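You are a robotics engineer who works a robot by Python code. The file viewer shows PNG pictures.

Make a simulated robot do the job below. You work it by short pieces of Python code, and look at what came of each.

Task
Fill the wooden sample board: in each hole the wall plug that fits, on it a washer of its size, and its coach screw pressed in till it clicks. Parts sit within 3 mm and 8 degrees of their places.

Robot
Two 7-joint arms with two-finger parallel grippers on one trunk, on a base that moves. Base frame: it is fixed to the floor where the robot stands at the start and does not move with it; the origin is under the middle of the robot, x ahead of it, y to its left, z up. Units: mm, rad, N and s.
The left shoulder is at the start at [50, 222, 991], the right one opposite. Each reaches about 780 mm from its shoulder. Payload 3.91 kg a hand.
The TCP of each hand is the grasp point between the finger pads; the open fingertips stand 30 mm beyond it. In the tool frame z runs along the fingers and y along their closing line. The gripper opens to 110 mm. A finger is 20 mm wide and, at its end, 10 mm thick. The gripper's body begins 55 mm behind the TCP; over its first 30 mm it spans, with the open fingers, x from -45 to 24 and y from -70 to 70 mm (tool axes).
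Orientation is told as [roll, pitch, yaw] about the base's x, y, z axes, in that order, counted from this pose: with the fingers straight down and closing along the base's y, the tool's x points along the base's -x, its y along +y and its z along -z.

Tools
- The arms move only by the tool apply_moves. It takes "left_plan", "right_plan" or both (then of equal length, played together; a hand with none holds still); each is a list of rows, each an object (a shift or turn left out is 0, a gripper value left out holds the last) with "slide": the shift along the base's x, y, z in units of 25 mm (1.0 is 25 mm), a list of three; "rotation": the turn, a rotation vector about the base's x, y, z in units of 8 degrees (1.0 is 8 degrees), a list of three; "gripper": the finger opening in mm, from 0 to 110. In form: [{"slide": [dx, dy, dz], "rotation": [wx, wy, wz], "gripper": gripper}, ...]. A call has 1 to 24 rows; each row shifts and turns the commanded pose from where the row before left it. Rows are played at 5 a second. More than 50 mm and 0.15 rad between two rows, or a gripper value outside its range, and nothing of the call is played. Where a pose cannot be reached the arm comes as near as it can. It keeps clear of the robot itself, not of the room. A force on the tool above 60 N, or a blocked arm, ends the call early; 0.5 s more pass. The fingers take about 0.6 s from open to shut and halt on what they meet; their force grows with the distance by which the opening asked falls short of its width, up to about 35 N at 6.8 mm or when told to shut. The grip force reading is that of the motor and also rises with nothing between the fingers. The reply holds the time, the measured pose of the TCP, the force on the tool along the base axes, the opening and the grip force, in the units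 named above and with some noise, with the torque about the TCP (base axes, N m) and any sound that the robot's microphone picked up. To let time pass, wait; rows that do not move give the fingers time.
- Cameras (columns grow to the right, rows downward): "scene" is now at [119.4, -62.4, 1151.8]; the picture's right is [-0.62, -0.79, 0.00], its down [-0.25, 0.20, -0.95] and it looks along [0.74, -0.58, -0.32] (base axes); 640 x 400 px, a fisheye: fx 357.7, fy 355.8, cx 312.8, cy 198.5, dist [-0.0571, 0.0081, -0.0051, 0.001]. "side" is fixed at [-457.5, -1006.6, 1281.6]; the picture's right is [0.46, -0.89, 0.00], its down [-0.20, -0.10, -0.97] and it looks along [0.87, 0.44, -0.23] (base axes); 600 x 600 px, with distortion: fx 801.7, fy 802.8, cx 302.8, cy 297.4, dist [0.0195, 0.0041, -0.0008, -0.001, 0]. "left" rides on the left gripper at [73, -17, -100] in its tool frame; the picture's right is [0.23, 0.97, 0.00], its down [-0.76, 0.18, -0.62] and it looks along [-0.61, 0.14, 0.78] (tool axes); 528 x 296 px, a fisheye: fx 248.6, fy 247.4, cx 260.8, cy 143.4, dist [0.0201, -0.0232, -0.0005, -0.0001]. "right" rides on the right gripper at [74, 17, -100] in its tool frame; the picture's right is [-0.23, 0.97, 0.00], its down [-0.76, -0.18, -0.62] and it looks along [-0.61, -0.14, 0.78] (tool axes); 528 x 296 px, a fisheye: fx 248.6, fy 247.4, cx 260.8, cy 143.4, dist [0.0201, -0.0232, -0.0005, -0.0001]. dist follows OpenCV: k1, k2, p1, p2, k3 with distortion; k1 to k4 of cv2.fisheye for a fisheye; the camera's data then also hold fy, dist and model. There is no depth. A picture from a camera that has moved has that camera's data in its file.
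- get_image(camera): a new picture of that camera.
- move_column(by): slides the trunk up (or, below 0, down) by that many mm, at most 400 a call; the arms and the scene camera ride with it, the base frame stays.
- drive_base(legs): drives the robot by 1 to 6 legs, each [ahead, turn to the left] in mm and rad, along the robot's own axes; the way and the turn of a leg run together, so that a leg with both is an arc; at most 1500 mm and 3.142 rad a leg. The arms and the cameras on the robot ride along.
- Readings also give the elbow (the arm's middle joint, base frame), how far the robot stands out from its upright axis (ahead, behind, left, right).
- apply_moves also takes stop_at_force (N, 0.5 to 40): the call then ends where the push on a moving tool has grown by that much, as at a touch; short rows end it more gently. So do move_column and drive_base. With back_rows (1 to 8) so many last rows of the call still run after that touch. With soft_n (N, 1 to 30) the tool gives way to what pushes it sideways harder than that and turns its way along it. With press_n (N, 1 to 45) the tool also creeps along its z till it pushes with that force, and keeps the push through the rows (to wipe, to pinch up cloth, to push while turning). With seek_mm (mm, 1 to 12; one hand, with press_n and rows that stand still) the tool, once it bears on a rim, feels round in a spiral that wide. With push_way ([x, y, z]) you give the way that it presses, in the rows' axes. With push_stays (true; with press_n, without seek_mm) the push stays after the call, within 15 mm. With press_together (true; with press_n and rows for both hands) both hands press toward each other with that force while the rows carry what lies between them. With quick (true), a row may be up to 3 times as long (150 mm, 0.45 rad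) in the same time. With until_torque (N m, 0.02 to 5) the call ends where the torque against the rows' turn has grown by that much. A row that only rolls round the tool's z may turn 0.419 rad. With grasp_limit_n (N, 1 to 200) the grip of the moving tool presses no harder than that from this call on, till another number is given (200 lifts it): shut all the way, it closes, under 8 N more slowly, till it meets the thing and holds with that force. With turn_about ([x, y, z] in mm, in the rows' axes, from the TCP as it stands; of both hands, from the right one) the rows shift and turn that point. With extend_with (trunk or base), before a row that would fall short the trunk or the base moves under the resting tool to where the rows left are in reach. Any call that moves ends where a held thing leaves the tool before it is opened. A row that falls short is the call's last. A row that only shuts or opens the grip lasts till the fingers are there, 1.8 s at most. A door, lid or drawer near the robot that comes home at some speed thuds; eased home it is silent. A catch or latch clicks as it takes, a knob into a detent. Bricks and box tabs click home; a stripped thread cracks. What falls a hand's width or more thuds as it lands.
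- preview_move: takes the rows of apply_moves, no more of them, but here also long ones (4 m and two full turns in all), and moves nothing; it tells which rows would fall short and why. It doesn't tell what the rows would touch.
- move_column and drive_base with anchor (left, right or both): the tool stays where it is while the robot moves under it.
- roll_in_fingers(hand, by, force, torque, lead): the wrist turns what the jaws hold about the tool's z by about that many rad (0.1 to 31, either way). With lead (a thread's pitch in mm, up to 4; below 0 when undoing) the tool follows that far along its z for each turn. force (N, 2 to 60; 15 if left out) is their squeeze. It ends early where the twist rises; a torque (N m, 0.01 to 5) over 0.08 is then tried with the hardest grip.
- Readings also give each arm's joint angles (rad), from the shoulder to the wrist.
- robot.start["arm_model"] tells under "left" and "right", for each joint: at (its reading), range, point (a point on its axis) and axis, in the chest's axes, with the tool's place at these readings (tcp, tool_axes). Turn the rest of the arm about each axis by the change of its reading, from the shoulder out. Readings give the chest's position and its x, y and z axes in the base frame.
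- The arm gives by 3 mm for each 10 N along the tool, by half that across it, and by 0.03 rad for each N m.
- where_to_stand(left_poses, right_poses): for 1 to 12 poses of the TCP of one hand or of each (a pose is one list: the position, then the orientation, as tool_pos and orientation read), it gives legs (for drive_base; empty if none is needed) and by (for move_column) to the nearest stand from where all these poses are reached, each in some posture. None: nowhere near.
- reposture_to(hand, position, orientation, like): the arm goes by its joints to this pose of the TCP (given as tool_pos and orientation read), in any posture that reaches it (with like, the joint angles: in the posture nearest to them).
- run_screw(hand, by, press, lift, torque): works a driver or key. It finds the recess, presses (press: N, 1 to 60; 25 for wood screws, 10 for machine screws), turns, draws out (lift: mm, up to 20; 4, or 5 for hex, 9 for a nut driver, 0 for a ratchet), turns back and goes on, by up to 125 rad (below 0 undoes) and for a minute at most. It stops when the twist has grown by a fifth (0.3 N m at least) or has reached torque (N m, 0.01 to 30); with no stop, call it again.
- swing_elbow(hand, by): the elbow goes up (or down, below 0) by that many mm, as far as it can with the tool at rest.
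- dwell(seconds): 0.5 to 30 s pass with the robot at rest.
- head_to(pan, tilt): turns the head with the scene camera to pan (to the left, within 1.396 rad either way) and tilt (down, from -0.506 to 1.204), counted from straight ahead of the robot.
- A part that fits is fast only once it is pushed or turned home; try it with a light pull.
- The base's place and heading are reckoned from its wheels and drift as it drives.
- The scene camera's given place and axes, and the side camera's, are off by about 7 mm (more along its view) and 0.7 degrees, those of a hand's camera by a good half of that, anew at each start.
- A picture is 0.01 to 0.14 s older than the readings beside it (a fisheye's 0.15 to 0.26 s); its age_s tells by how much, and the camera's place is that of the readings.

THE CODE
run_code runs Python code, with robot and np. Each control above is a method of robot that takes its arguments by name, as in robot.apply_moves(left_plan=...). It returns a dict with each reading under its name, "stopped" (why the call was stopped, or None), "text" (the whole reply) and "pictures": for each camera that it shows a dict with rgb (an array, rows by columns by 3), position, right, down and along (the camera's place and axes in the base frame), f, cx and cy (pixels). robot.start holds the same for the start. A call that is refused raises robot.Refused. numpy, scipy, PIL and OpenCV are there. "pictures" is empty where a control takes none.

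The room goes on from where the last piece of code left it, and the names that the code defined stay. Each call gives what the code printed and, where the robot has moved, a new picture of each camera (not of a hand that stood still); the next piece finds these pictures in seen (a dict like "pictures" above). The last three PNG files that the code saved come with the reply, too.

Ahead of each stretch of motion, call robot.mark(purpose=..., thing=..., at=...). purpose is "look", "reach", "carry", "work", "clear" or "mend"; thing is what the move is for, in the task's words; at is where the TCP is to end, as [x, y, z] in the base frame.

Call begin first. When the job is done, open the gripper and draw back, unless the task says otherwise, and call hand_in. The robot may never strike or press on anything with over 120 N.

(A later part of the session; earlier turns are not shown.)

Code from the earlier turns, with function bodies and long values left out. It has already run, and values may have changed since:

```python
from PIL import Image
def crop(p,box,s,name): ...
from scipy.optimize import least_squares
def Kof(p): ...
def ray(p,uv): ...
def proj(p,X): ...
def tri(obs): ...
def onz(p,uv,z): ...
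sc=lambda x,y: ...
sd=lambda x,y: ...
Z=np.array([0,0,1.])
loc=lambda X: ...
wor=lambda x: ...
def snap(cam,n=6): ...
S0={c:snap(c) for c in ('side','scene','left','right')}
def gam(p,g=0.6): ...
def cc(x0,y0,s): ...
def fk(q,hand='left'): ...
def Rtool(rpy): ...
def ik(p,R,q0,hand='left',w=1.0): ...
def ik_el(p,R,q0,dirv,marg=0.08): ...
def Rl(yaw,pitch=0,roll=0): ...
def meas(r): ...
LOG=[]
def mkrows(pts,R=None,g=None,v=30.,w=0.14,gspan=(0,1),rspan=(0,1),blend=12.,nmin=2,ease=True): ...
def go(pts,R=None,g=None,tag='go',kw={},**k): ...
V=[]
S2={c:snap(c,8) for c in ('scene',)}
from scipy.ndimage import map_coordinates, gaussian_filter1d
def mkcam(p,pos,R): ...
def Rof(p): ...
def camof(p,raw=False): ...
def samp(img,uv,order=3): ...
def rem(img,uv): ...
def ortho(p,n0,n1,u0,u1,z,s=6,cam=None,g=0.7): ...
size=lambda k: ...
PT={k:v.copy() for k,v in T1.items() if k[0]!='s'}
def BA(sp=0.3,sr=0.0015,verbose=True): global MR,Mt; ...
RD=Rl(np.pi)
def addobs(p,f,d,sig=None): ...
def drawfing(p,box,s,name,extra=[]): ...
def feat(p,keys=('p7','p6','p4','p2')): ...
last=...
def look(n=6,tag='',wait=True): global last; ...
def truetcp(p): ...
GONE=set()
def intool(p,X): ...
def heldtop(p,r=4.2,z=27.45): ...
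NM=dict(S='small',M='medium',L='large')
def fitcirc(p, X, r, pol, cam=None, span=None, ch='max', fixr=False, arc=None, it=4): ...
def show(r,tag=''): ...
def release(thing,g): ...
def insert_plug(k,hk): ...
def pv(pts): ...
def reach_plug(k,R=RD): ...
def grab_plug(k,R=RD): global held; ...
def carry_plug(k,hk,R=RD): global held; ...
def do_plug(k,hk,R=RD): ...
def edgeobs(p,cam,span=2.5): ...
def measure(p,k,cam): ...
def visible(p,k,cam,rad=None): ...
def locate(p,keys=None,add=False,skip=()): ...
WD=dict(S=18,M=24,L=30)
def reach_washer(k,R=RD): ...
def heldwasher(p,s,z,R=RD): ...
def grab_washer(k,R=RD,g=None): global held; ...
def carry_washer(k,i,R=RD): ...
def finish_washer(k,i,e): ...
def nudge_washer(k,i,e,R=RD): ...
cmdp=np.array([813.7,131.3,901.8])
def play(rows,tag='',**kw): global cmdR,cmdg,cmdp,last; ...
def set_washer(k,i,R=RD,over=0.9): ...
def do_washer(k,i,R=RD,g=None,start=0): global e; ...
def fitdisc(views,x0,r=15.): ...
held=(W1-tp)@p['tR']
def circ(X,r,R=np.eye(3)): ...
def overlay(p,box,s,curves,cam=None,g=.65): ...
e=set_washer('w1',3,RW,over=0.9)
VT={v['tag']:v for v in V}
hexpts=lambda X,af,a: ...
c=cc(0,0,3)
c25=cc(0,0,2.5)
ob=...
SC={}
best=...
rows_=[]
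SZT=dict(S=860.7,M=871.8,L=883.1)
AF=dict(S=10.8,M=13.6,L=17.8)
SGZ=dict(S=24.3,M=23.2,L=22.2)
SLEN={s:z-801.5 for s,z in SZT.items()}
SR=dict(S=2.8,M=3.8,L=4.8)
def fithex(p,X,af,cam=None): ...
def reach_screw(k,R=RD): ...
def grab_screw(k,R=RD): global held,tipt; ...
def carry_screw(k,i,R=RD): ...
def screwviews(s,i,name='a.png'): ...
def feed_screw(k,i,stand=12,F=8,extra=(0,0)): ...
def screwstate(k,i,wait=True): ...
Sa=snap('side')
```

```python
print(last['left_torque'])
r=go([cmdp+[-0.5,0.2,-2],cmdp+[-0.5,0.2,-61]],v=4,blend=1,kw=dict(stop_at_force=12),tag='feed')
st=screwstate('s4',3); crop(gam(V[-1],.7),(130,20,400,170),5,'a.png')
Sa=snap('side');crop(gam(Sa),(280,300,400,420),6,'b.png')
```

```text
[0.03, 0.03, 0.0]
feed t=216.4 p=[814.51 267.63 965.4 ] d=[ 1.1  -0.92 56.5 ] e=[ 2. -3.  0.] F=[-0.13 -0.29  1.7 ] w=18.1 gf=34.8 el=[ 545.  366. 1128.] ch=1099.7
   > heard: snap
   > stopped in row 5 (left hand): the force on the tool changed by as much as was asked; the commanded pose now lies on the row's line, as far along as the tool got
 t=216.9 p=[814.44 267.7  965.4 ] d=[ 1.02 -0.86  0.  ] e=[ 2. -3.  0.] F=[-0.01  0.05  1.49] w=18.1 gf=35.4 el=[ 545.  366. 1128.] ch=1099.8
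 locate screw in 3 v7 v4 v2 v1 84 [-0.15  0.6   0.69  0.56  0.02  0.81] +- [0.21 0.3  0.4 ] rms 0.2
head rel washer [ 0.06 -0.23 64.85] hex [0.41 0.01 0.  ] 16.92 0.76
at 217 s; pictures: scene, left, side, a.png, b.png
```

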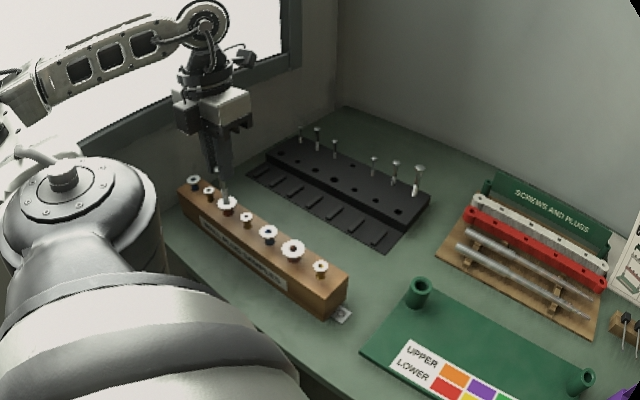

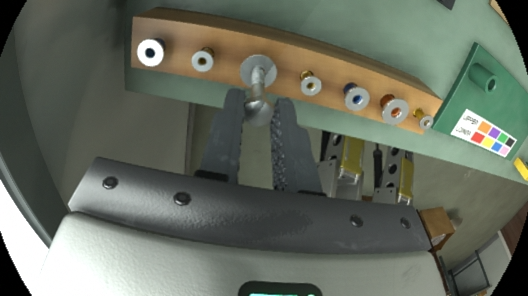

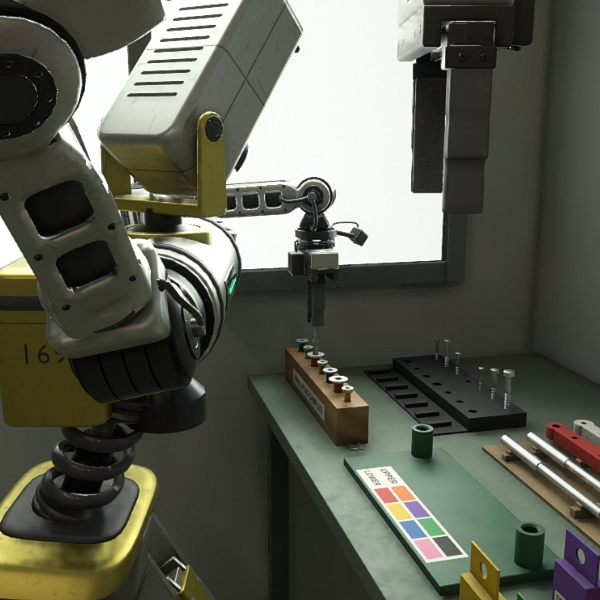

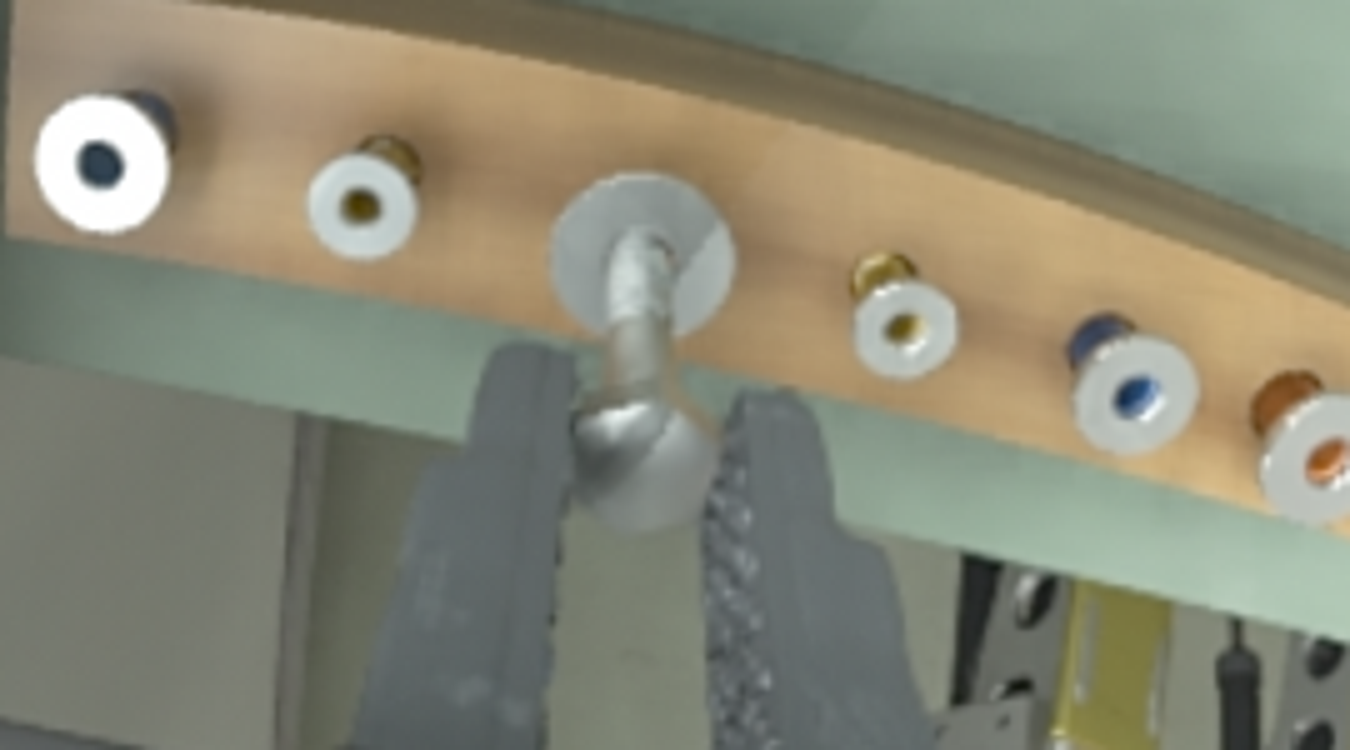

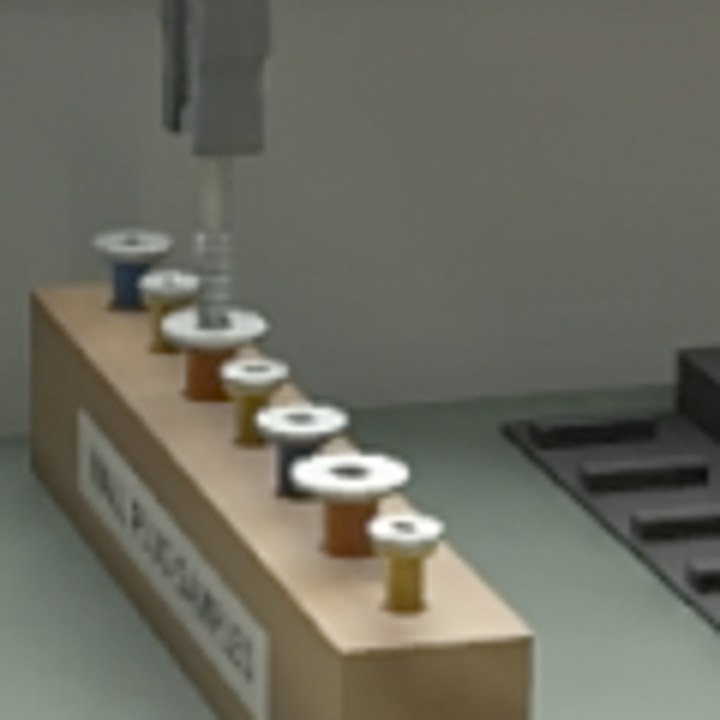

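```python
z0=cmdp[2]
r=play(mkrows([cmdp+[0,0,-6.5]],v=2.3)+[{},{}],'press'); st=screwstate('s4',3,False); Sp=snap('side',8)
if st[2]>63.5:
    r=play(mkrows([[cmdp[0],cmdp[1],z0+2.5]],v=3)+[{},{}],'pull'); st=screwstate('s4',3,False); Sq=snap('side',8)
    crop(np.hstack([gam(v)[305:385,290:350] for v in (Sp,Sq)]),(0,0,120,80),11,'a.png')
```

```text
press t=218.2 p=[813.95 267.6  965.1 ] d=[ 0.53 -0.95  6.2 ] e=[ 5. -5.  5.] F=[-0.3  -0.47 14.5 ] w=18.1 gf=35.1 el=[ 542.  365. 1128.] ch=1099.2
 t=218.2 p=[813.95 267.6  965.1 ] d=[ 0.53 -0.95  6.2 ] e=[ 5. -5.  5.] F=[-0.3  -0.47 14.5 ] w=18.1 gf=35.1 el=[ 542.  365. 1128.] ch=1099.2
 locate screw in 3 v7 v4 v2 v1 84 [-0.    0.47  0.58 -0.43 -0.01 -2.32] +- [0.21 0.3  0.4 ] rms 0.22
head rel washer [-0.23 -0.41 64.44] hex [0.36 0.02 0.  ] 16.91 0.31
pull t=219.9 p=[813.56 268.22 968.5 ] d=[ 0.14 -0.34  0.6 ] e=[2. 0. 2.] F=[ 0.13  0.01 -1.01] w=18.1 gf=35.1 el=[ 542.  365. 1128.] ch=1099.4
 t=219.9 p=[813.56 268.22 968.5 ] d=[ 0.14 -0.34  0.6 ] e=[2. 0. 2.] F=[ 0.13  0.01 -1.01] w=18.1 gf=35.1 el=[ 542.  365. 1128.] ch=1099.4
 locate screw in 3 v4 v2 v1 91 [ 0.36  0.3  -0.75  0.11 -0.01 -0.64] +- [0.22 0.31 0.45] rms 0.21
head rel washer [-0.37 -0.03 66.51] hex [0.22 0.12 0.  ] 17.15 0.06
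at 220 s; pictures: scene, side, a.png
```

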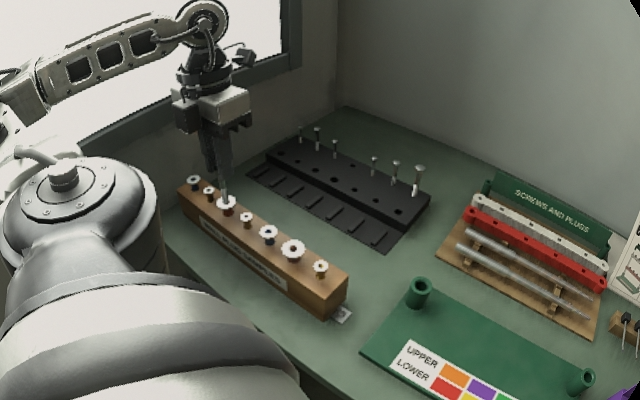

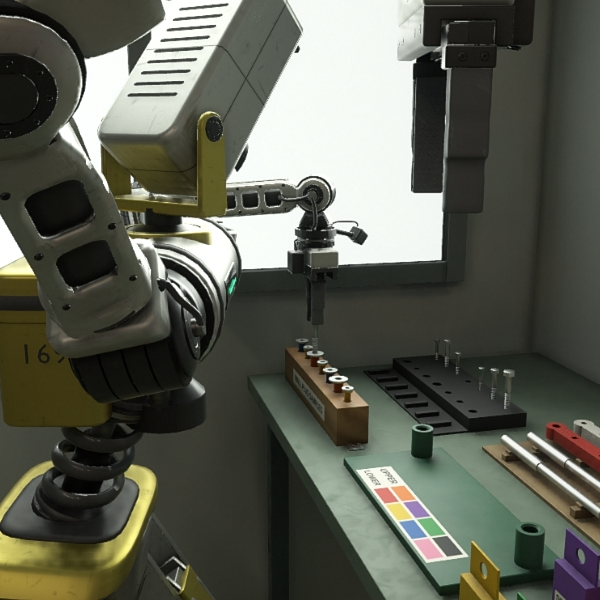

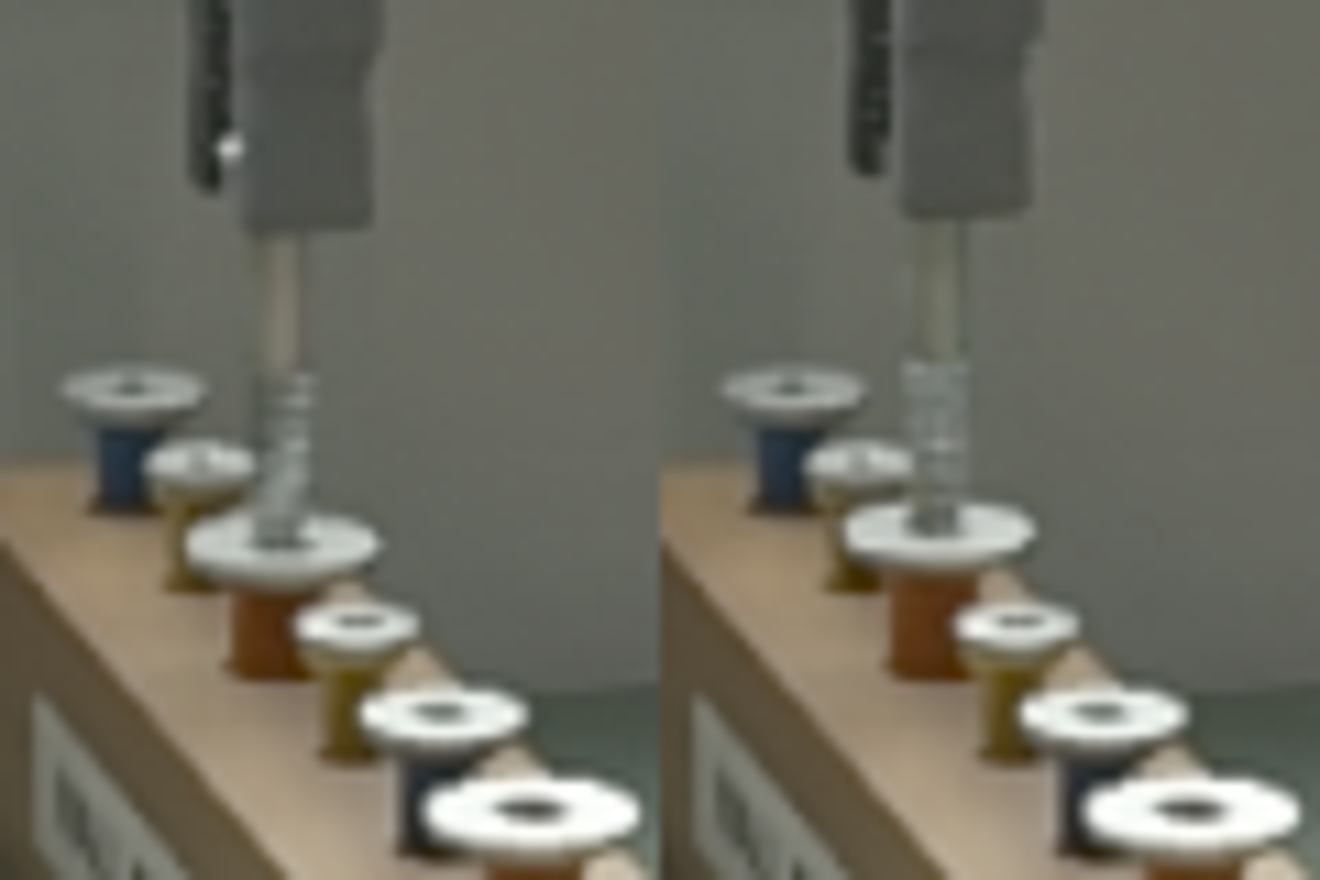

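```python
r=play(mkrows([[cmdp[0],cmdp[1],z0-10.5]],v=3.5)+[{},{}],'press'); st=screwstate('s4',3,False); Sq=snap('side',8)
crop(np.hstack([gam(v)[305:385,290:350] for v in (Sp,Sq)]),(0,0,120,80),9,'a.png')
```

```text
press t=221.6 p=[814.56 268.13 963.7 ] d=[ 1.14 -0.43  8.8 ] e=[  8. -11.   4.] F=[-0.12 -0.2  23.37] w=18.1 gf=34.6 el=[ 542.  365. 1130.] ch=1099.8
 t=221.6 p=[814.56 268.13 963.7 ] d=[ 1.14 -0.43  8.8 ] e=[  8. -11.   4.] F=[-0.12 -0.2  23.37] w=18.1 gf=34.6 el=[ 542.  365. 1130.] ch=1099.8
 locate screw in 3 v7 v5 v4 v2 v1 84 [ 0.02 -0.75  1.44 -0.37 -0.07 -1.47] +- [0.2  0.29 0.39] rms 0.29
head rel washer [ 0.53 -1.04 63.9 ] hex [-0.06 -0.01  0.  ] 17.23 0.05
at 222 s; pictures: scene, left, side, a.png
```

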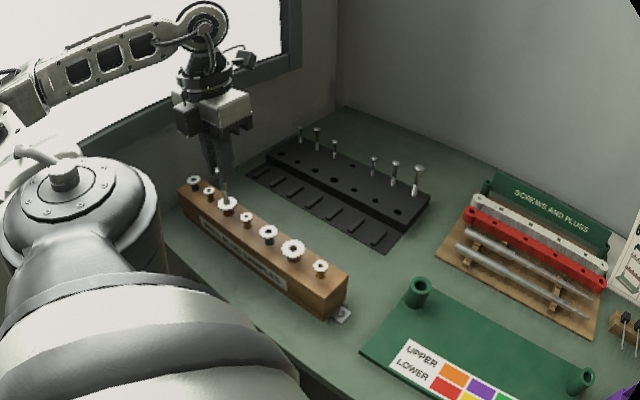

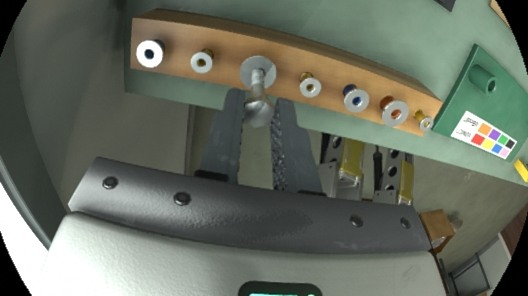

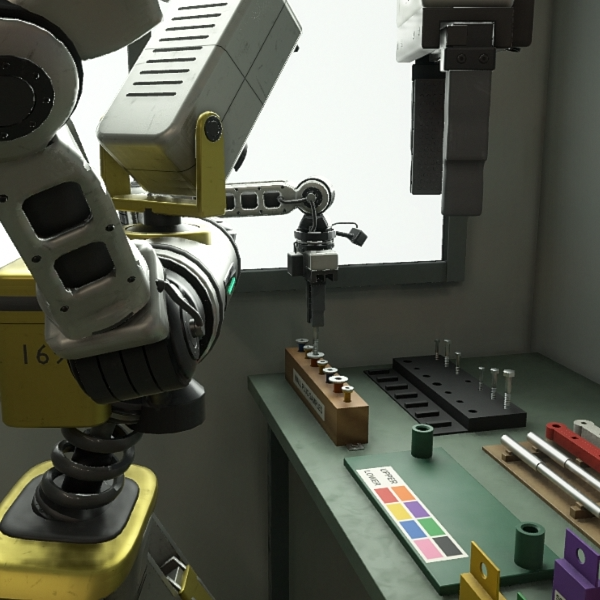

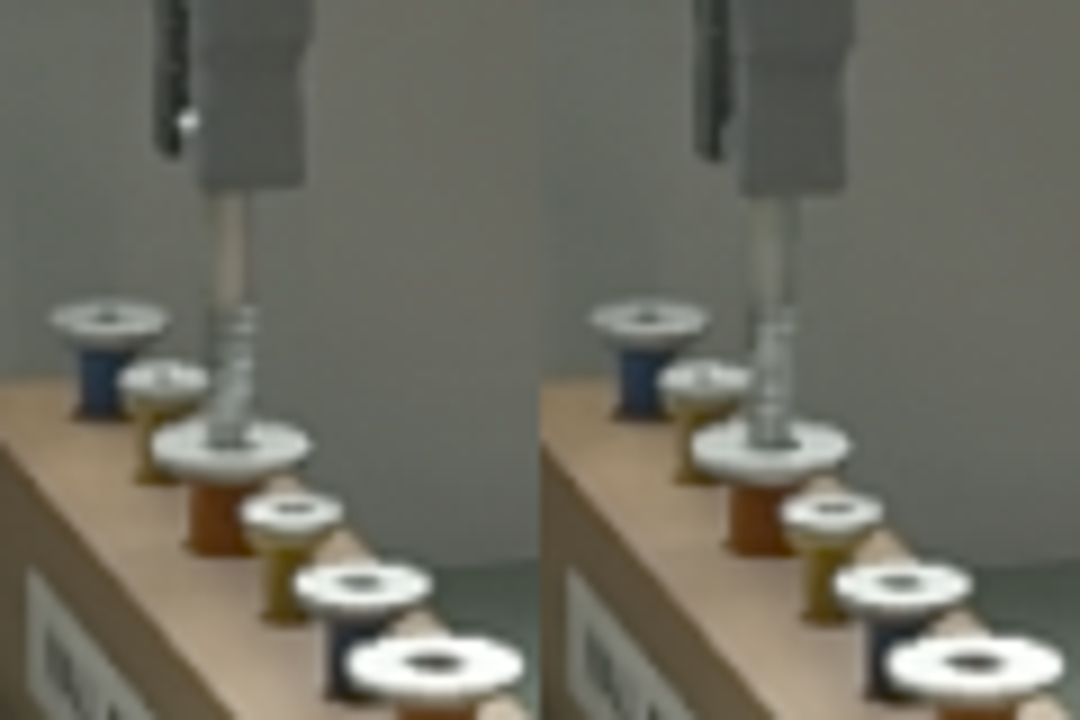

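```python
AF=dict(S=10.3,M=13.3,L=17.3)
def release_screw(k,i):
    s=size(k); robot.mark(purpose='clear',thing=NM[s]+' coach screw',at=list(wor(cmdp+[0,0,28]))); dz=max(0,meas(last)[0][2]-cmdp[2]-0.7)
    rows=([{'slide':[0,0,dz/50]}]*2 if dz>1.5 else [])+[{'gripper':AF[s]+11}]
    play(rows,'open'); GONE.add(f'v{i}')
def reach_screw(k,R=RD):
    s=size(k); X=PT[k]-R@[0,0,SGZ[s]]; robot.mark(purpose='reach',thing=NM[s]+' coach screw',at=list(wor(X)))
    zt=max(cmdp[2]+20,X[2]+28)
    rows=mkrows([[cmdp[0],cmdp[1],zt],[868,cmdp[1]+0.03*(X[1]-cmdp[1]),zt],[X[0]-45,X[1]+0.04*(cmdp[1]-X[1]),X[2]+38],X+[0,0,20]],R,g=AF[s]+11,gspan=(0.25,1),v=27,blend=18,rspan=(0.12,0.9))
    t=robot.preview_move(left_plan=rows)['text']; assert t.startswith('every'),t
    play(rows,'reach '+k); p=look(tag='above '+k); locate(p); X,af,e_=fithex(p,PT[k],AF[s]); print('hex',X-PT[k],af,e_)
    if e_<0.4 and np.linalg.norm(X-PT[k])<2: PT[k]=X
    return p
release_screw('s4',3)
reach_screw('s2'); grab_screw('s2'); carry_screw('s2',1); screwviews('M',1)
```

```text
open t=222.5 p=[812.85 268.18 962.9 ] d=[-0.56 -0.37 -0.1 ] e=[4. 3. 5.] F=[-0.24  0.48 -0.3 ] w=28.2 gf=0.0 el=[ 547.  367. 1131.] ch=1099.8
reach s2 t=225.7 p=[1084.34  312.42  913.6 ] d=[ 0.67  0.24 -1.4 ] e=[3. 3. 3.] F=[-0.41  1.04  0.6 ] w=24.5 gf=0.1 el=[ 799.  289. 1080.] ch=1099.9
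 locate above s2 t4 t5 t6 t7 0 [-0.67 -0.47  0.26 -0.16  0.05 -0.29] +- [0.55 0.58 0.72] rms 0.07
hex [-0.15  0.11  0.  ] 13.196006283974604 0.04323456919047519
down t=227.5 p=[1084.27  312.49  895.4 ] d=[ 0.5   0.15 -0.64] e=[3. 3. 5.] F=[ 0.7   0.18 -0.6 ] w=24.5 gf=0.0 el=[ 797.  290. 1073.] ch=1099.9
grip t=228.4 p=[1084.27  312.49  895.3 ] d=[ 0.5   0.15 -0.74] e=[3. 3. 5.] F=[ 0.22 -0.1   0.11] w=13.5 gf=35.6 el=[ 797.  290. 1073.] ch=1099.9
 locate grip s2 t1 t4 t5 t6 t7 0 [-0.75  0.09  0.04 -0.01  0.04 -0.39] +- [0.3  0.25 0.35] rms 0.09
held [ 0.39  0.3  23.54] tip [ 0.29  0.56 93.84] [0.32 0.05 0.  ] 12.909101930359068 0.4128597009372488 F [-0.04  0.28  0.02]
carry t=232.3 p=[815.02 361.62 980.5 ] d=[0.   0.81 0.2 ] e=[3. 3. 5.] F=[ 0.57 -0.11 -0.4 ] w=13.5 gf=35.5 el=[ 530.  366. 1128.] ch=1100.3
[1.412, 2.114, -1.257, 1.915, -1.436, 1.712, 0.086]
 locate screw over 1 v7 v2 87 [-0.35 -0.17  0.02 -0.18  0.08 -2.12] +- [0.26 0.48 0.54] rms 0.35
top [ 0.24  0.86 77.62] tip [-0.01  0.8   7.32]
at 233 s; pictures: scene, left, side, a.png
```

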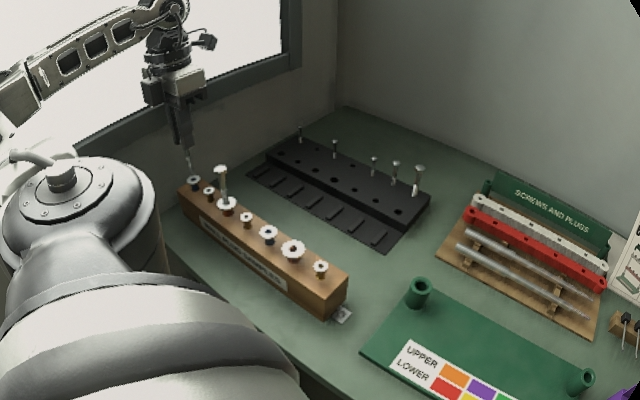

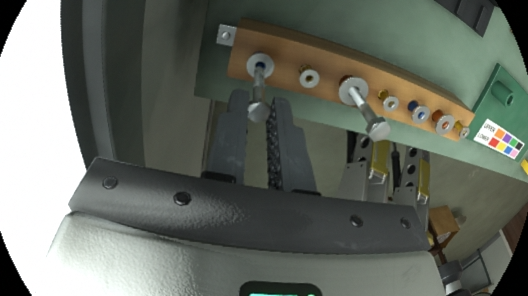

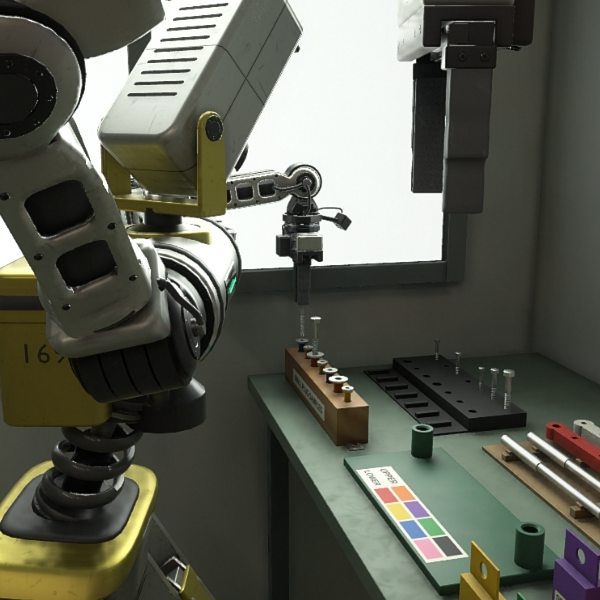

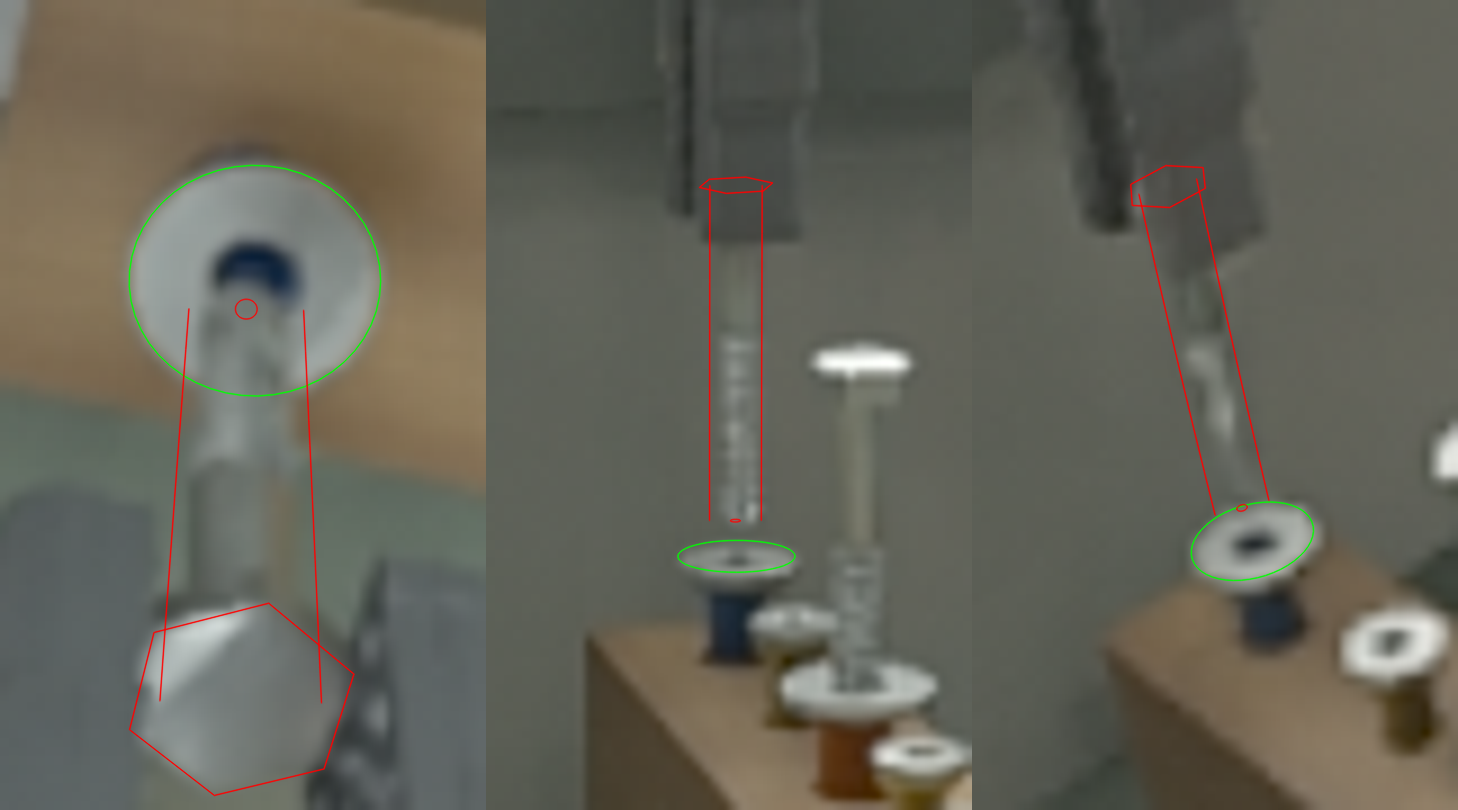

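```python
def washerpix(p,i):
    cam=camof(p); s=size(f'h{i}'); X,r_,e_,m=fitcirc(p,PT[f'v{i}'],WD[s]/2+.3,0,cam=cam,span=2.5,fixr=True,arc=(-110,110)); return proj(cam,X),X-PT[f'v{i}']
def press_screw(k,i,extra=(0,0)):
    s=size(k); st=feed_screw(k,i,stand=SLEN[s]-17.2-6.5,F=18,extra=extra)
    snapd='snap' in LOG[-1][3]['text'] or 'snap' in last['text']; print('snap',snapd,'depth',SLEN[s]-st[2])
    if not snapd: return False
    return pull_check(k,i)
def pull_check(k,i):
    s=size(k); p0=V[-1]; a=snap('side',4); z0=truetcp(p0)[0][2]; w0=washerpix(p0,i); zr=p0['tp'][2]
    play(mkrows([[cmdp[0],cmdp[1],(zr+z0)/2+3.2]],v=4.5)+[{},{}],'pull'); screwstate(k,i,False); p1=V[-1]; b=snap('side',4); w1=washerpix(p1,i); dz=truetcp(p1)[0][2]-z0
    print('hand rose',round(dz,2),'washer moved in picture',w1[0]-w0[0],'if left behind',proj(camof(p1),PT[f'v{i}'])-proj(camof(p0),PT[f'v{i}']))
    play(mkrows([[cmdp[0],cmdp[1],(zr+z0)/2-1.5]],v=3)+[{},{}],'seat'); st=screwstate(k,i,False); c_=snap('side',4); print('depth',SLEN[s]-st[2])
    u,w=np.round(proj(S0['side']['cam'],PT[f'v{i}'])).astype(int)
    crop(np.hstack([gam(v)[w-42:w+22,u-22:u+22] for v in (a,b,c_)]),(0,0,132,64),10,'b.png'); return True
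ok=press_screw('s2',1); print(ok)
```

```text
shift [-0.21 -0.58] -31.02409042760587
feed t=234.8 p=[814.95 360.2  954.6 ] d=[ 0.15 -0.03  5.33] e=[ 7. -2.  4.] F=[-0.33  0.83 14.8 ] w=13.5 gf=35.1 el=[ 527.  363. 1128.] ch=1100.1
   > heard: snap
 t=235.3 p=[814.88 360.12 954.6 ] d=[ 0.08 -0.1   5.33] e=[ 7. -2.  4.] F=[-0.96  1.36 13.7 ] w=13.5 gf=35.0 el=[ 527.  363. 1128.] ch=1100.0
 locate screw in 1 v6 v2 82 [-0.45  0.05  0.4   0.21  0.16 -0.65] +- [0.24 0.45 0.5 ] rms 0.48
head rel washer [-0.04 -0.46 52.  ] hex [0.31 0.17 0.  ] 12.82 0.45
snap True depth 18.303088545560286
pull t=236.4 p=[814.48 361.02 958.7 ] d=[-0.32  0.8   0.7 ] e=[6. 3. 4.] F=[-0.06  0.44 -0.3 ] w=13.5 gf=35.0 el=[ 528.  363. 1128.] ch=1099.9
 t=236.4 p=[814.48 361.02 958.7 ] d=[-0.32  0.8   0.7 ] e=[6. 3. 4.] F=[-0.06  0.44 -0.3 ] w=13.5 gf=35.0 el=[ 528.  363. 1128.] ch=1099.9
 locate screw in 1 v4 v2 81 [ 0.43 -0.6   0.13 -0.15  0.01 -1.57] +- [0.25 0.42 0.51] rms 0.28
head rel washer [ 0.33 -0.24 55.83] hex [0.07 0.18 0.  ] 13.09 0.46
hand rose 3.83 washer moved in picture [-0.18 -0.25] if left behind [ 0.2  -1.77]
seat t=237.3 p=[814.32 359.95 955.3 ] d=[-0.48 -0.27  2.  ] e=[6. 1. 4.] F=[-0.1  -0.06  4.74] w=13.5 gf=35.1 el=[ 527.  364. 1125.] ch=1102.2
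 t=237.3 p=[814.32 359.95 955.3 ] d=[-0.48 -0.27  2.  ] e=[6. 1. 4.] F=[-0.1  -0.06  4.74] w=13.5 gf=35.1 el=[ 527.  364. 1125.] ch=1102.2
 locate screw in 1 v6 v4 v2 81 [ 0.33  0.46  0.54 -0.1   0.08 -1.25] +- [0.24 0.41 0.5 ] rms 0.37
head rel washer [ 0.12 -0.25 52.84] hex [0.2 0.2 0. ] 12.92 0.37
depth 17.457377207588706
True
at 237 s; pictures: scene, left, side, b.png
```

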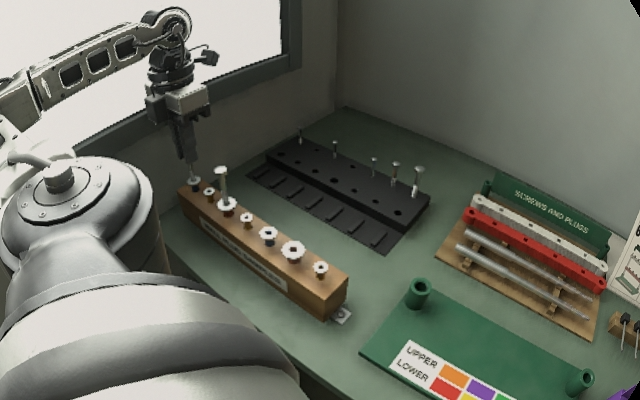

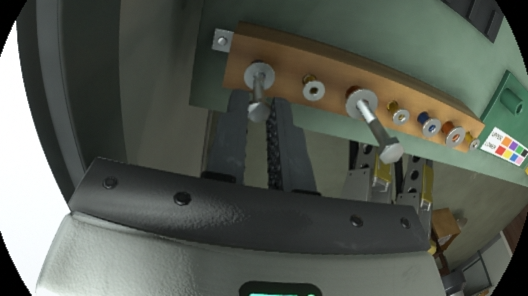

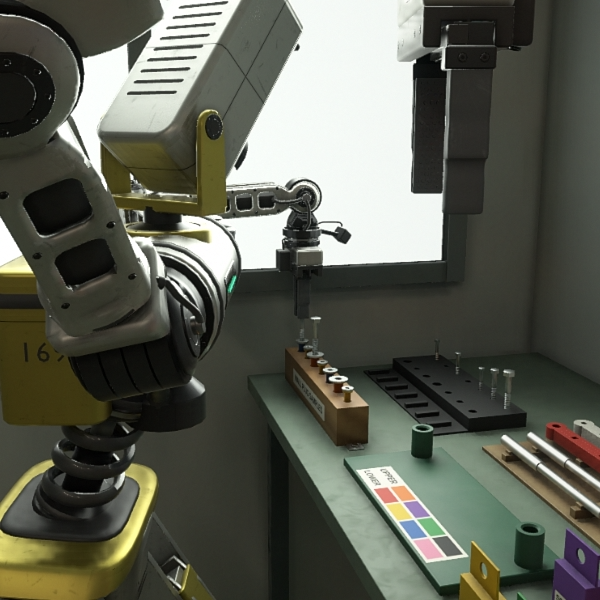

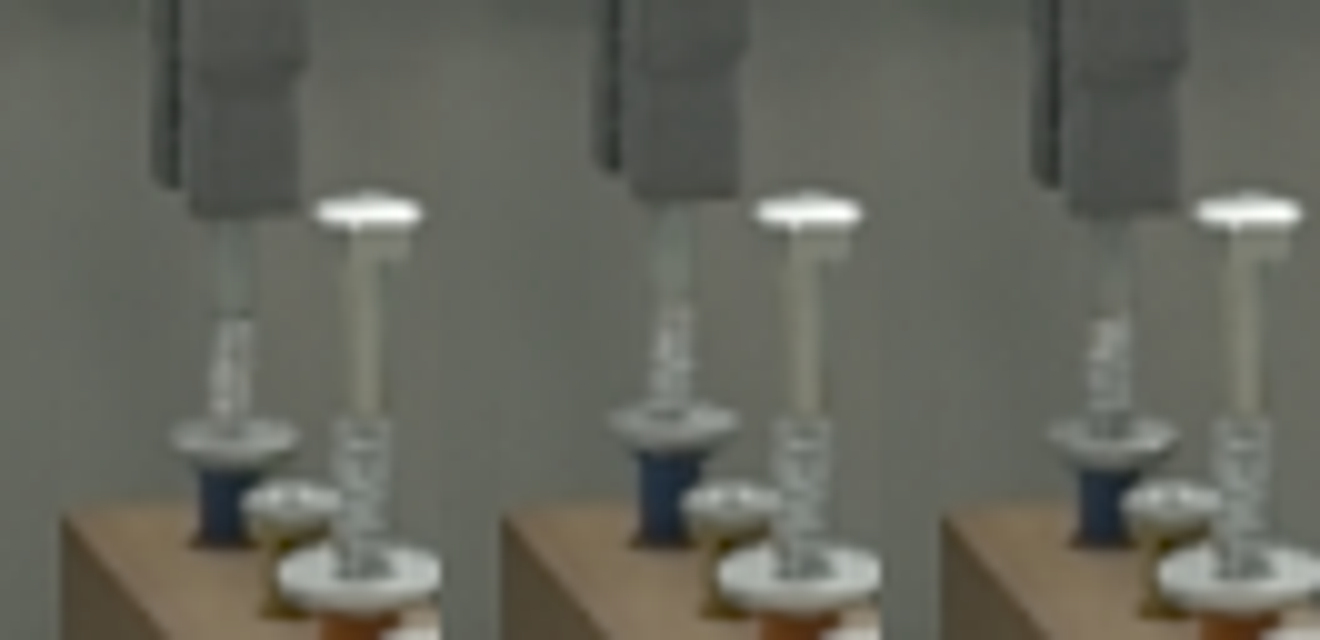

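```python
release_screw('s2',1)
reach_screw('s1'); grab_screw('s1'); carry_screw('s1',2); screwviews('S',2)
```

```text
open t=238.3 p=[814.15 360.51 955.  ] d=[-0.65  0.29  1.7 ] e=[6. 1. 4.] F=[-0.18  0.04  0.53] w=24.4 gf=0.0 el=[ 527.  364. 1125.] ch=1102.1
reach s1 t=241.4 p=[1083.78  359.48  904.2 ] d=[-0.23  1.26 -0.8 ] e=[4. 3. 4.] F=[ 0.66 -0.46  0.4 ] w=21.5 gf=0.1 el=[ 806.  280. 1083.] ch=1102.2
 locate above s1 t3 t4 t5 t6 t7 0 [ 0.09 -1.07 -0.35 -0.23 -0.02 -0.55] +- [0.51 0.53 0.63] rms 0.15
hex [-0.16 -0.2   0.  ] 10.188708594965211 0.06105667935648196
down t=242.9 p=[1084.47  358.46  885.8 ] d=[ 0.64  0.48 -0.25] e=[6. 1. 4.] F=[-0.5   0.04 -0.1 ] w=21.5 gf=0.0 el=[ 806.  280. 1076.] ch=1102.2
grip t=243.5 p=[1084.55  358.25  885.9 ] d=[ 0.72  0.28 -0.15] e=[4. 1. 4.] F=[-0.28 -0.23  0.3 ] w=9.9 gf=35.0 el=[ 806.  280. 1076.] ch=1102.2
 locate grip s1 t3 t4 t5 t7 0 [-0.94 -0.   -0.4   0.29  0.02 -0.08] +- [0.54 0.55 0.63] rms 0.09
held [ 0.48  0.31 24.8 ] tip [ 0.32  0.58 84.  ] [0.22 0.02 0.  ] 9.854734137018836 0.5174400651805788 F [ 0.06 -0.5  -0.17]
carry t=247.4 p=[815.16 315.88 971.  ] d=[0.5  0.84 0.46] e=[4. 1. 4.] F=[-0.04 -0.5  -0.5 ] w=9.9 gf=35.0 el=[ 533.  368. 1118.] ch=1101.7
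[1.489, 2.094, -1.318, 2.068, -1.45, 1.714, 0.25]
 locate screw over 2  89 [-0.32  0.37  0.33 -0.5   0.01 -1.71] +- [0.25 0.59 0.52] rms 
top [ 0.8   1.35 66.89] tip [0.58 1.41 7.69]
at 248 s; pictures: scene, left, side, a.png
```

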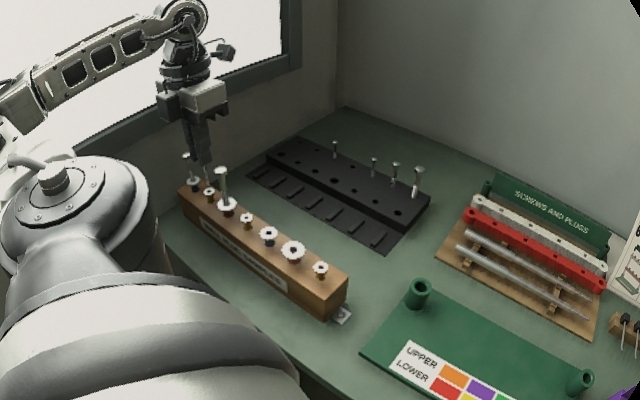

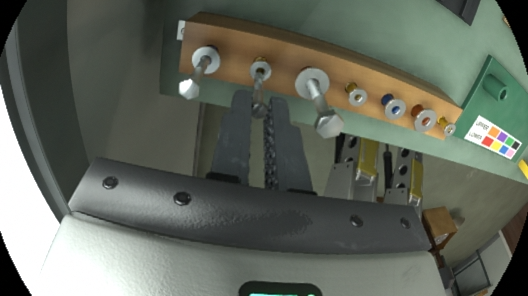

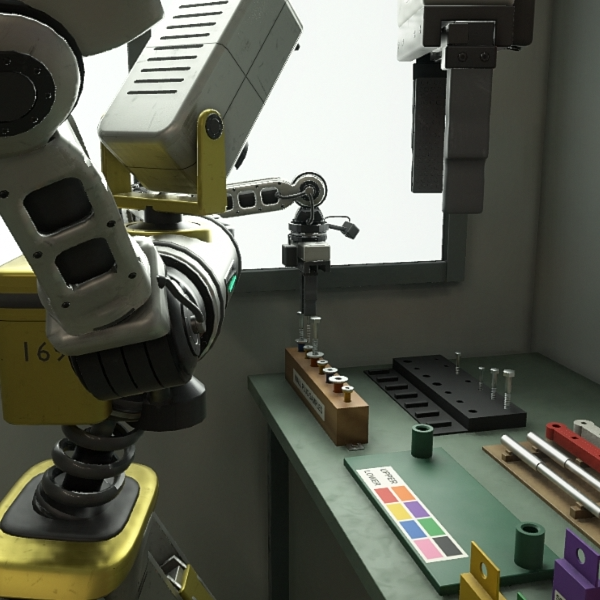

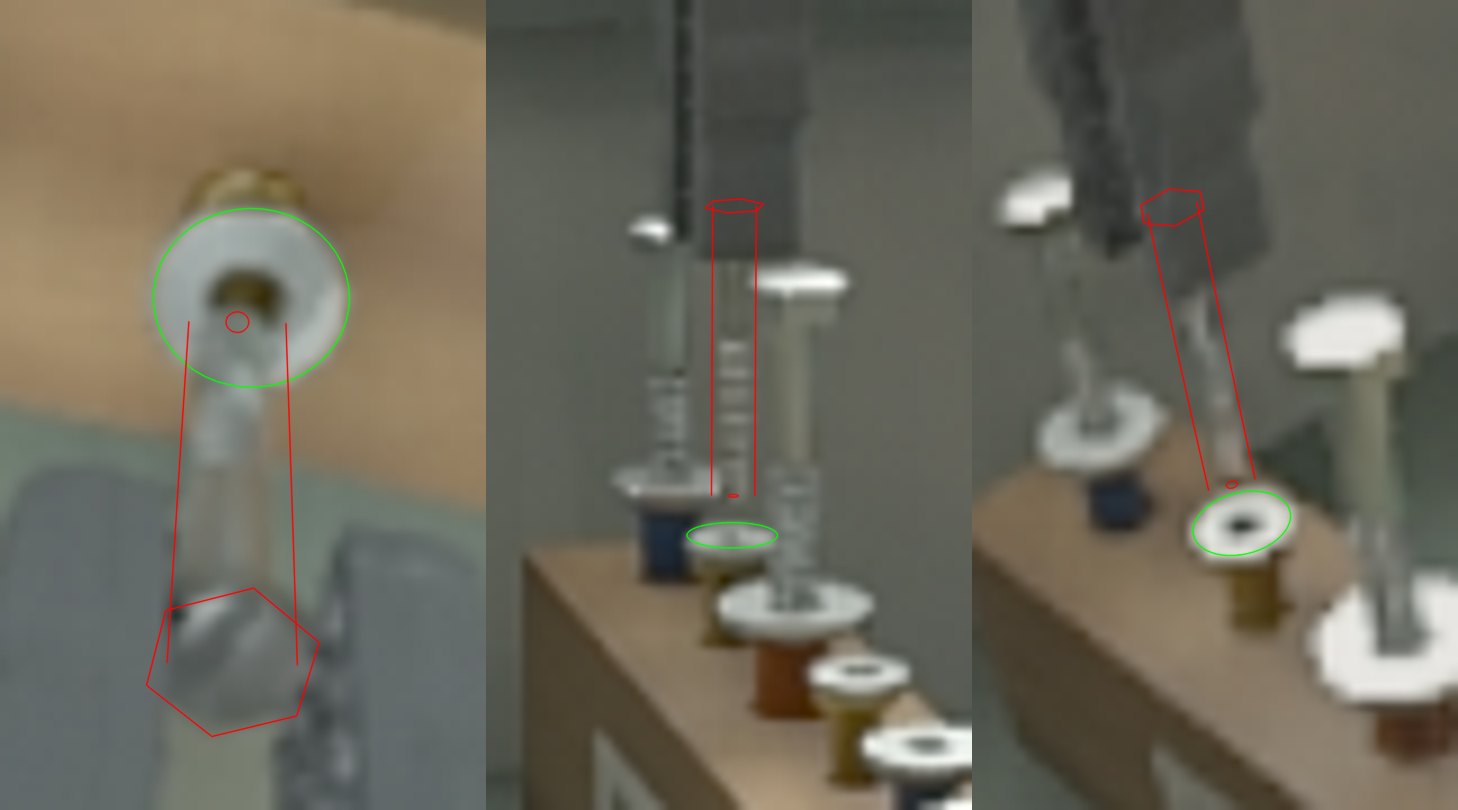

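```python
ok=press_screw('s1',2,extra=(0,0.1)); print(ok)
```

```text
shift [-0.68 -0.97] -31.39106269782667
feed t=250.0 p=[813.72 313.54 945.5 ] d=[-0.25 -0.53  6.35] e=[ 7. -1.  5.] F=[-0.19 -0.51 14.  ] w=9.9 gf=34.4 el=[ 532.  362. 1119.] ch=1101.9
   > heard: snap
 t=250.5 p=[813.72 313.54 945.5 ] d=[-0.25 -0.53  6.35] e=[ 7. -1.  5.] F=[ 0.11  0.18 12.87] w=9.9 gf=35.5 el=[ 532.  362. 1119.] ch=1101.8
 locate screw in 2 v4 80 [ 0.43  0.77 -0.32 -0.17 -0.03 -1.53] +- [0.23 0.46 0.47] rms 0.2
head rel washer [ 0.03 -0.56 40.84] hex [-1.35  0.94  0.  ] 11.96 0.25
snap True depth 18.359251818796906
pull t=251.8 p=[812.95 314.78 949.5 ] d=[-1.03  0.7   0.96] e=[3. 2. 4.] F=[-0.27 -0.09 -0.49] w=9.9 gf=35.0 el=[ 532.  362. 1119.] ch=1102.9
 t=251.8 p=[812.95 314.78 949.5 ] d=[-1.03  0.7   0.96] e=[3. 2. 4.] F=[-0.27 -0.09 -0.49] w=9.9 gf=35.0 el=[ 532.  362. 1119.] ch=1102.9
 locate screw in 2 v4 79 [ 0.99  0.43 -0.36  0.27 -0.01 -0.73] +- [0.23 0.47 0.48] rms 0.34
head rel washer [-0.26  0.24 44.79] hex [-1.03  0.41  0.  ] 11.61 0.63
hand rose 3.95 washer moved in picture [ 0.12 -0.23] if left behind [ 1.03 -2.49]
seat t=252.7 p=[814.63 315.15 945.3 ] d=[0.65 1.07 1.46] e=[4. 2. 4.] F=[-0.17  0.32  1.29] w=9.9 gf=35.0 el=[ 529.  364. 1122.] ch=1103.0
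 t=252.7 p=[814.63 315.15 945.3 ] d=[0.65 1.07 1.46] e=[4. 2. 4.] F=[-0.17  0.32  1.29] w=9.9 gf=35.0 el=[ 529.  364. 1122.] ch=1103.0
 locate screw in 2 v6 v4 80 [-0.43 -0.01  0.25 -0.23  0.09 -1.24] +- [0.22 0.45 0.45] rms 0.42
head rel washer [-0.    0.19 41.21] hex [-1.09  0.37  0.  ] 11.65 0.68
depth 17.988354052393902
True
at 253 s; pictures: scene, left, side, b.png
```

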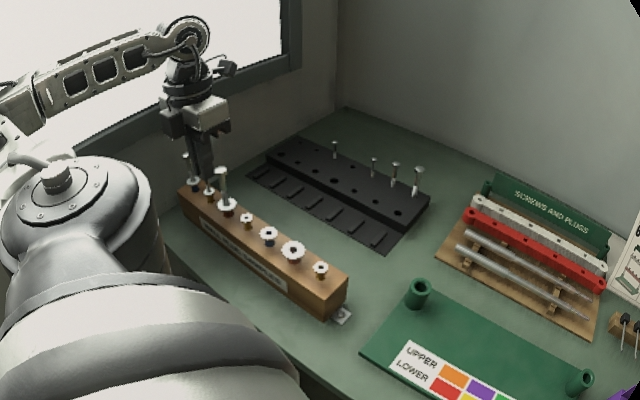

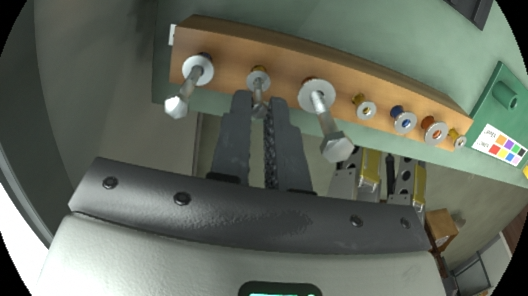

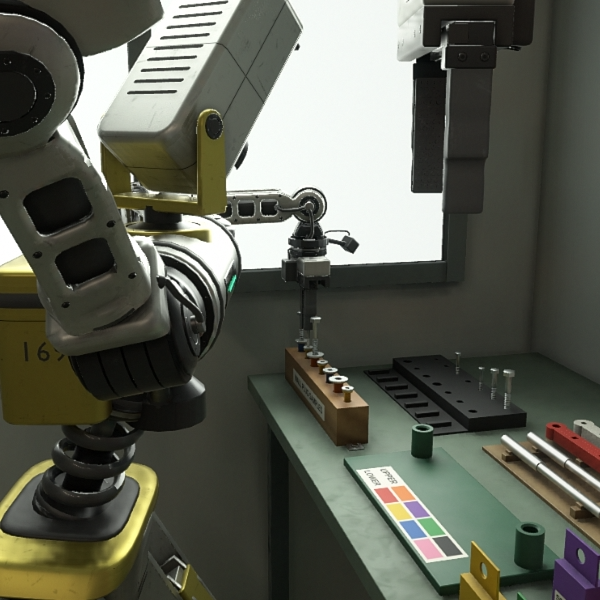

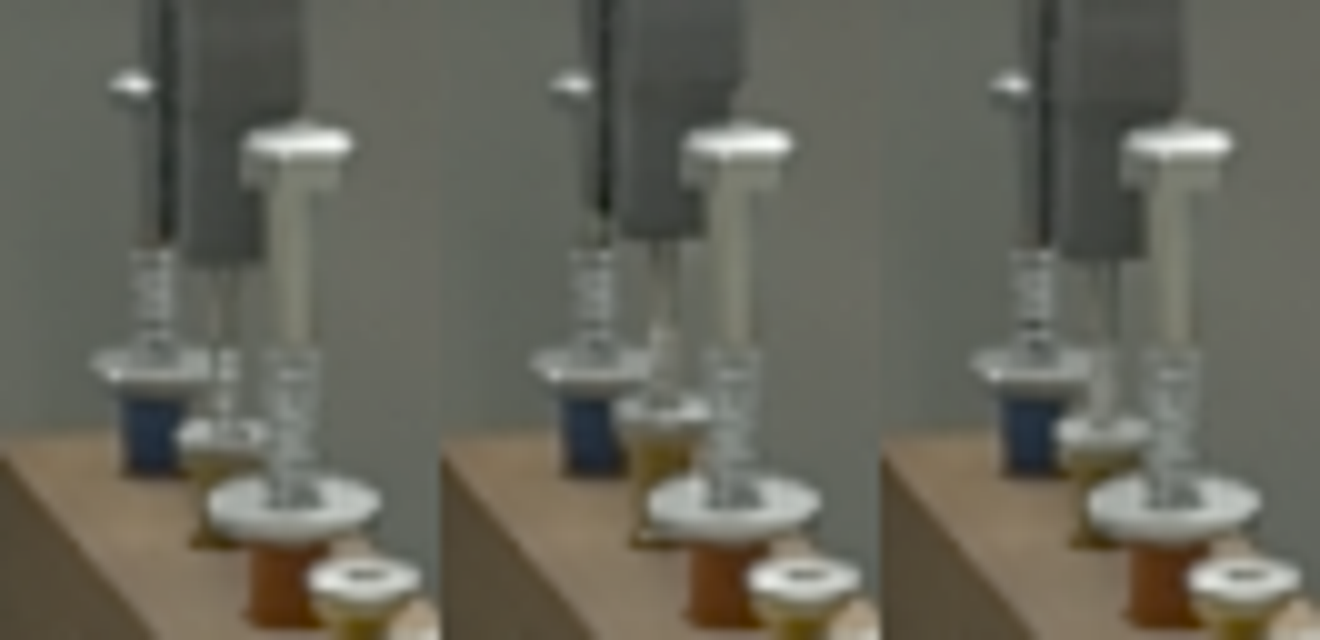

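```python
release_screw('s1',2)
reach_screw('s3'); grab_screw('s3'); carry_screw('s3',4); screwviews('S',4); print(washerpix(V[-1],4)[1])
```

```text
open t=253.3 p=[813.69 314.25 944.1 ] d=[-0.29  0.18  0.26] e=[4. 2. 4.] F=[-0.07  0.19  0.66] w=20.9 gf=0.0 el=[ 529.  364. 1122.] ch=1102.9
reach s3 t=256.5 p=[1083.44  267.77  905.5 ] d=[0.09 1.29 0.5 ] e=[3. 3. 4.] F=[ 0.42  0.16 -0.3 ] w=20.9 gf=0.1 el=[ 799.  294. 1083.] ch=1102.9
 locate above s3 t1 t2 t5 t6 t7 0 [ 0.2  -0.56 -0.89 -0.   -0.04 -0.26] +- [0.26 0.23 0.31] rms 0.1
hex [ 0.22 -0.08  0.  ] 10.303182512144998 0.06418269538644505
down t=258.1 p=[1084.06  266.67  885.3 ] d=[ 0.6   0.85 -0.19] e=[4. 2. 4.] F=[0.04 0.64 0.6 ] w=20.9 gf=0.1 el=[ 796.  293. 1079.] ch=1102.9
grip t=258.7 p=[1083.99  266.73  885.4 ] d=[ 0.53  0.92 -0.09] e=[4. 2. 4.] F=[-0.13  0.27  0.08] w=9.9 gf=34.8 el=[ 796.  293. 1079.] ch=1102.9
 locate grip s3 t1 t2 t5 t6 t7 0 [-0.09  0.12 -0.82  0.09 -0.03 -0.25] +- [0.24 0.21 0.28] rms 0.08
held [-0.22  0.25 23.88] tip [-0.16  0.8  83.08] [0.06 0.31 0.  ] 9.974807648470582 0.6236192529497888 F [-0.12  0.04  0.35]
carry t=262.6 p=[814.88 223.04 970.  ] d=[0.69 0.02 0.66] e=[1. 3. 2.] F=[0.68 0.6  0.2 ] w=9.9 gf=34.7 el=[ 574.  369. 1112.] ch=1100.9
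[1.51, 1.963, -1.286, 2.304, -1.4, 1.726, 0.618]
 locate screw over 4 v7 v5 86 [ 0.26  0.57  0.05 -0.3  -0.03 -1.57] +- [0.23 0.43 0.47] rms 0.2
top [ 1.37  0.74 67.01] tip [1.25 0.23 7.81]
[-0.29  0.12  0.  ]
at 263 s; pictures: scene, left, side, a.png
```

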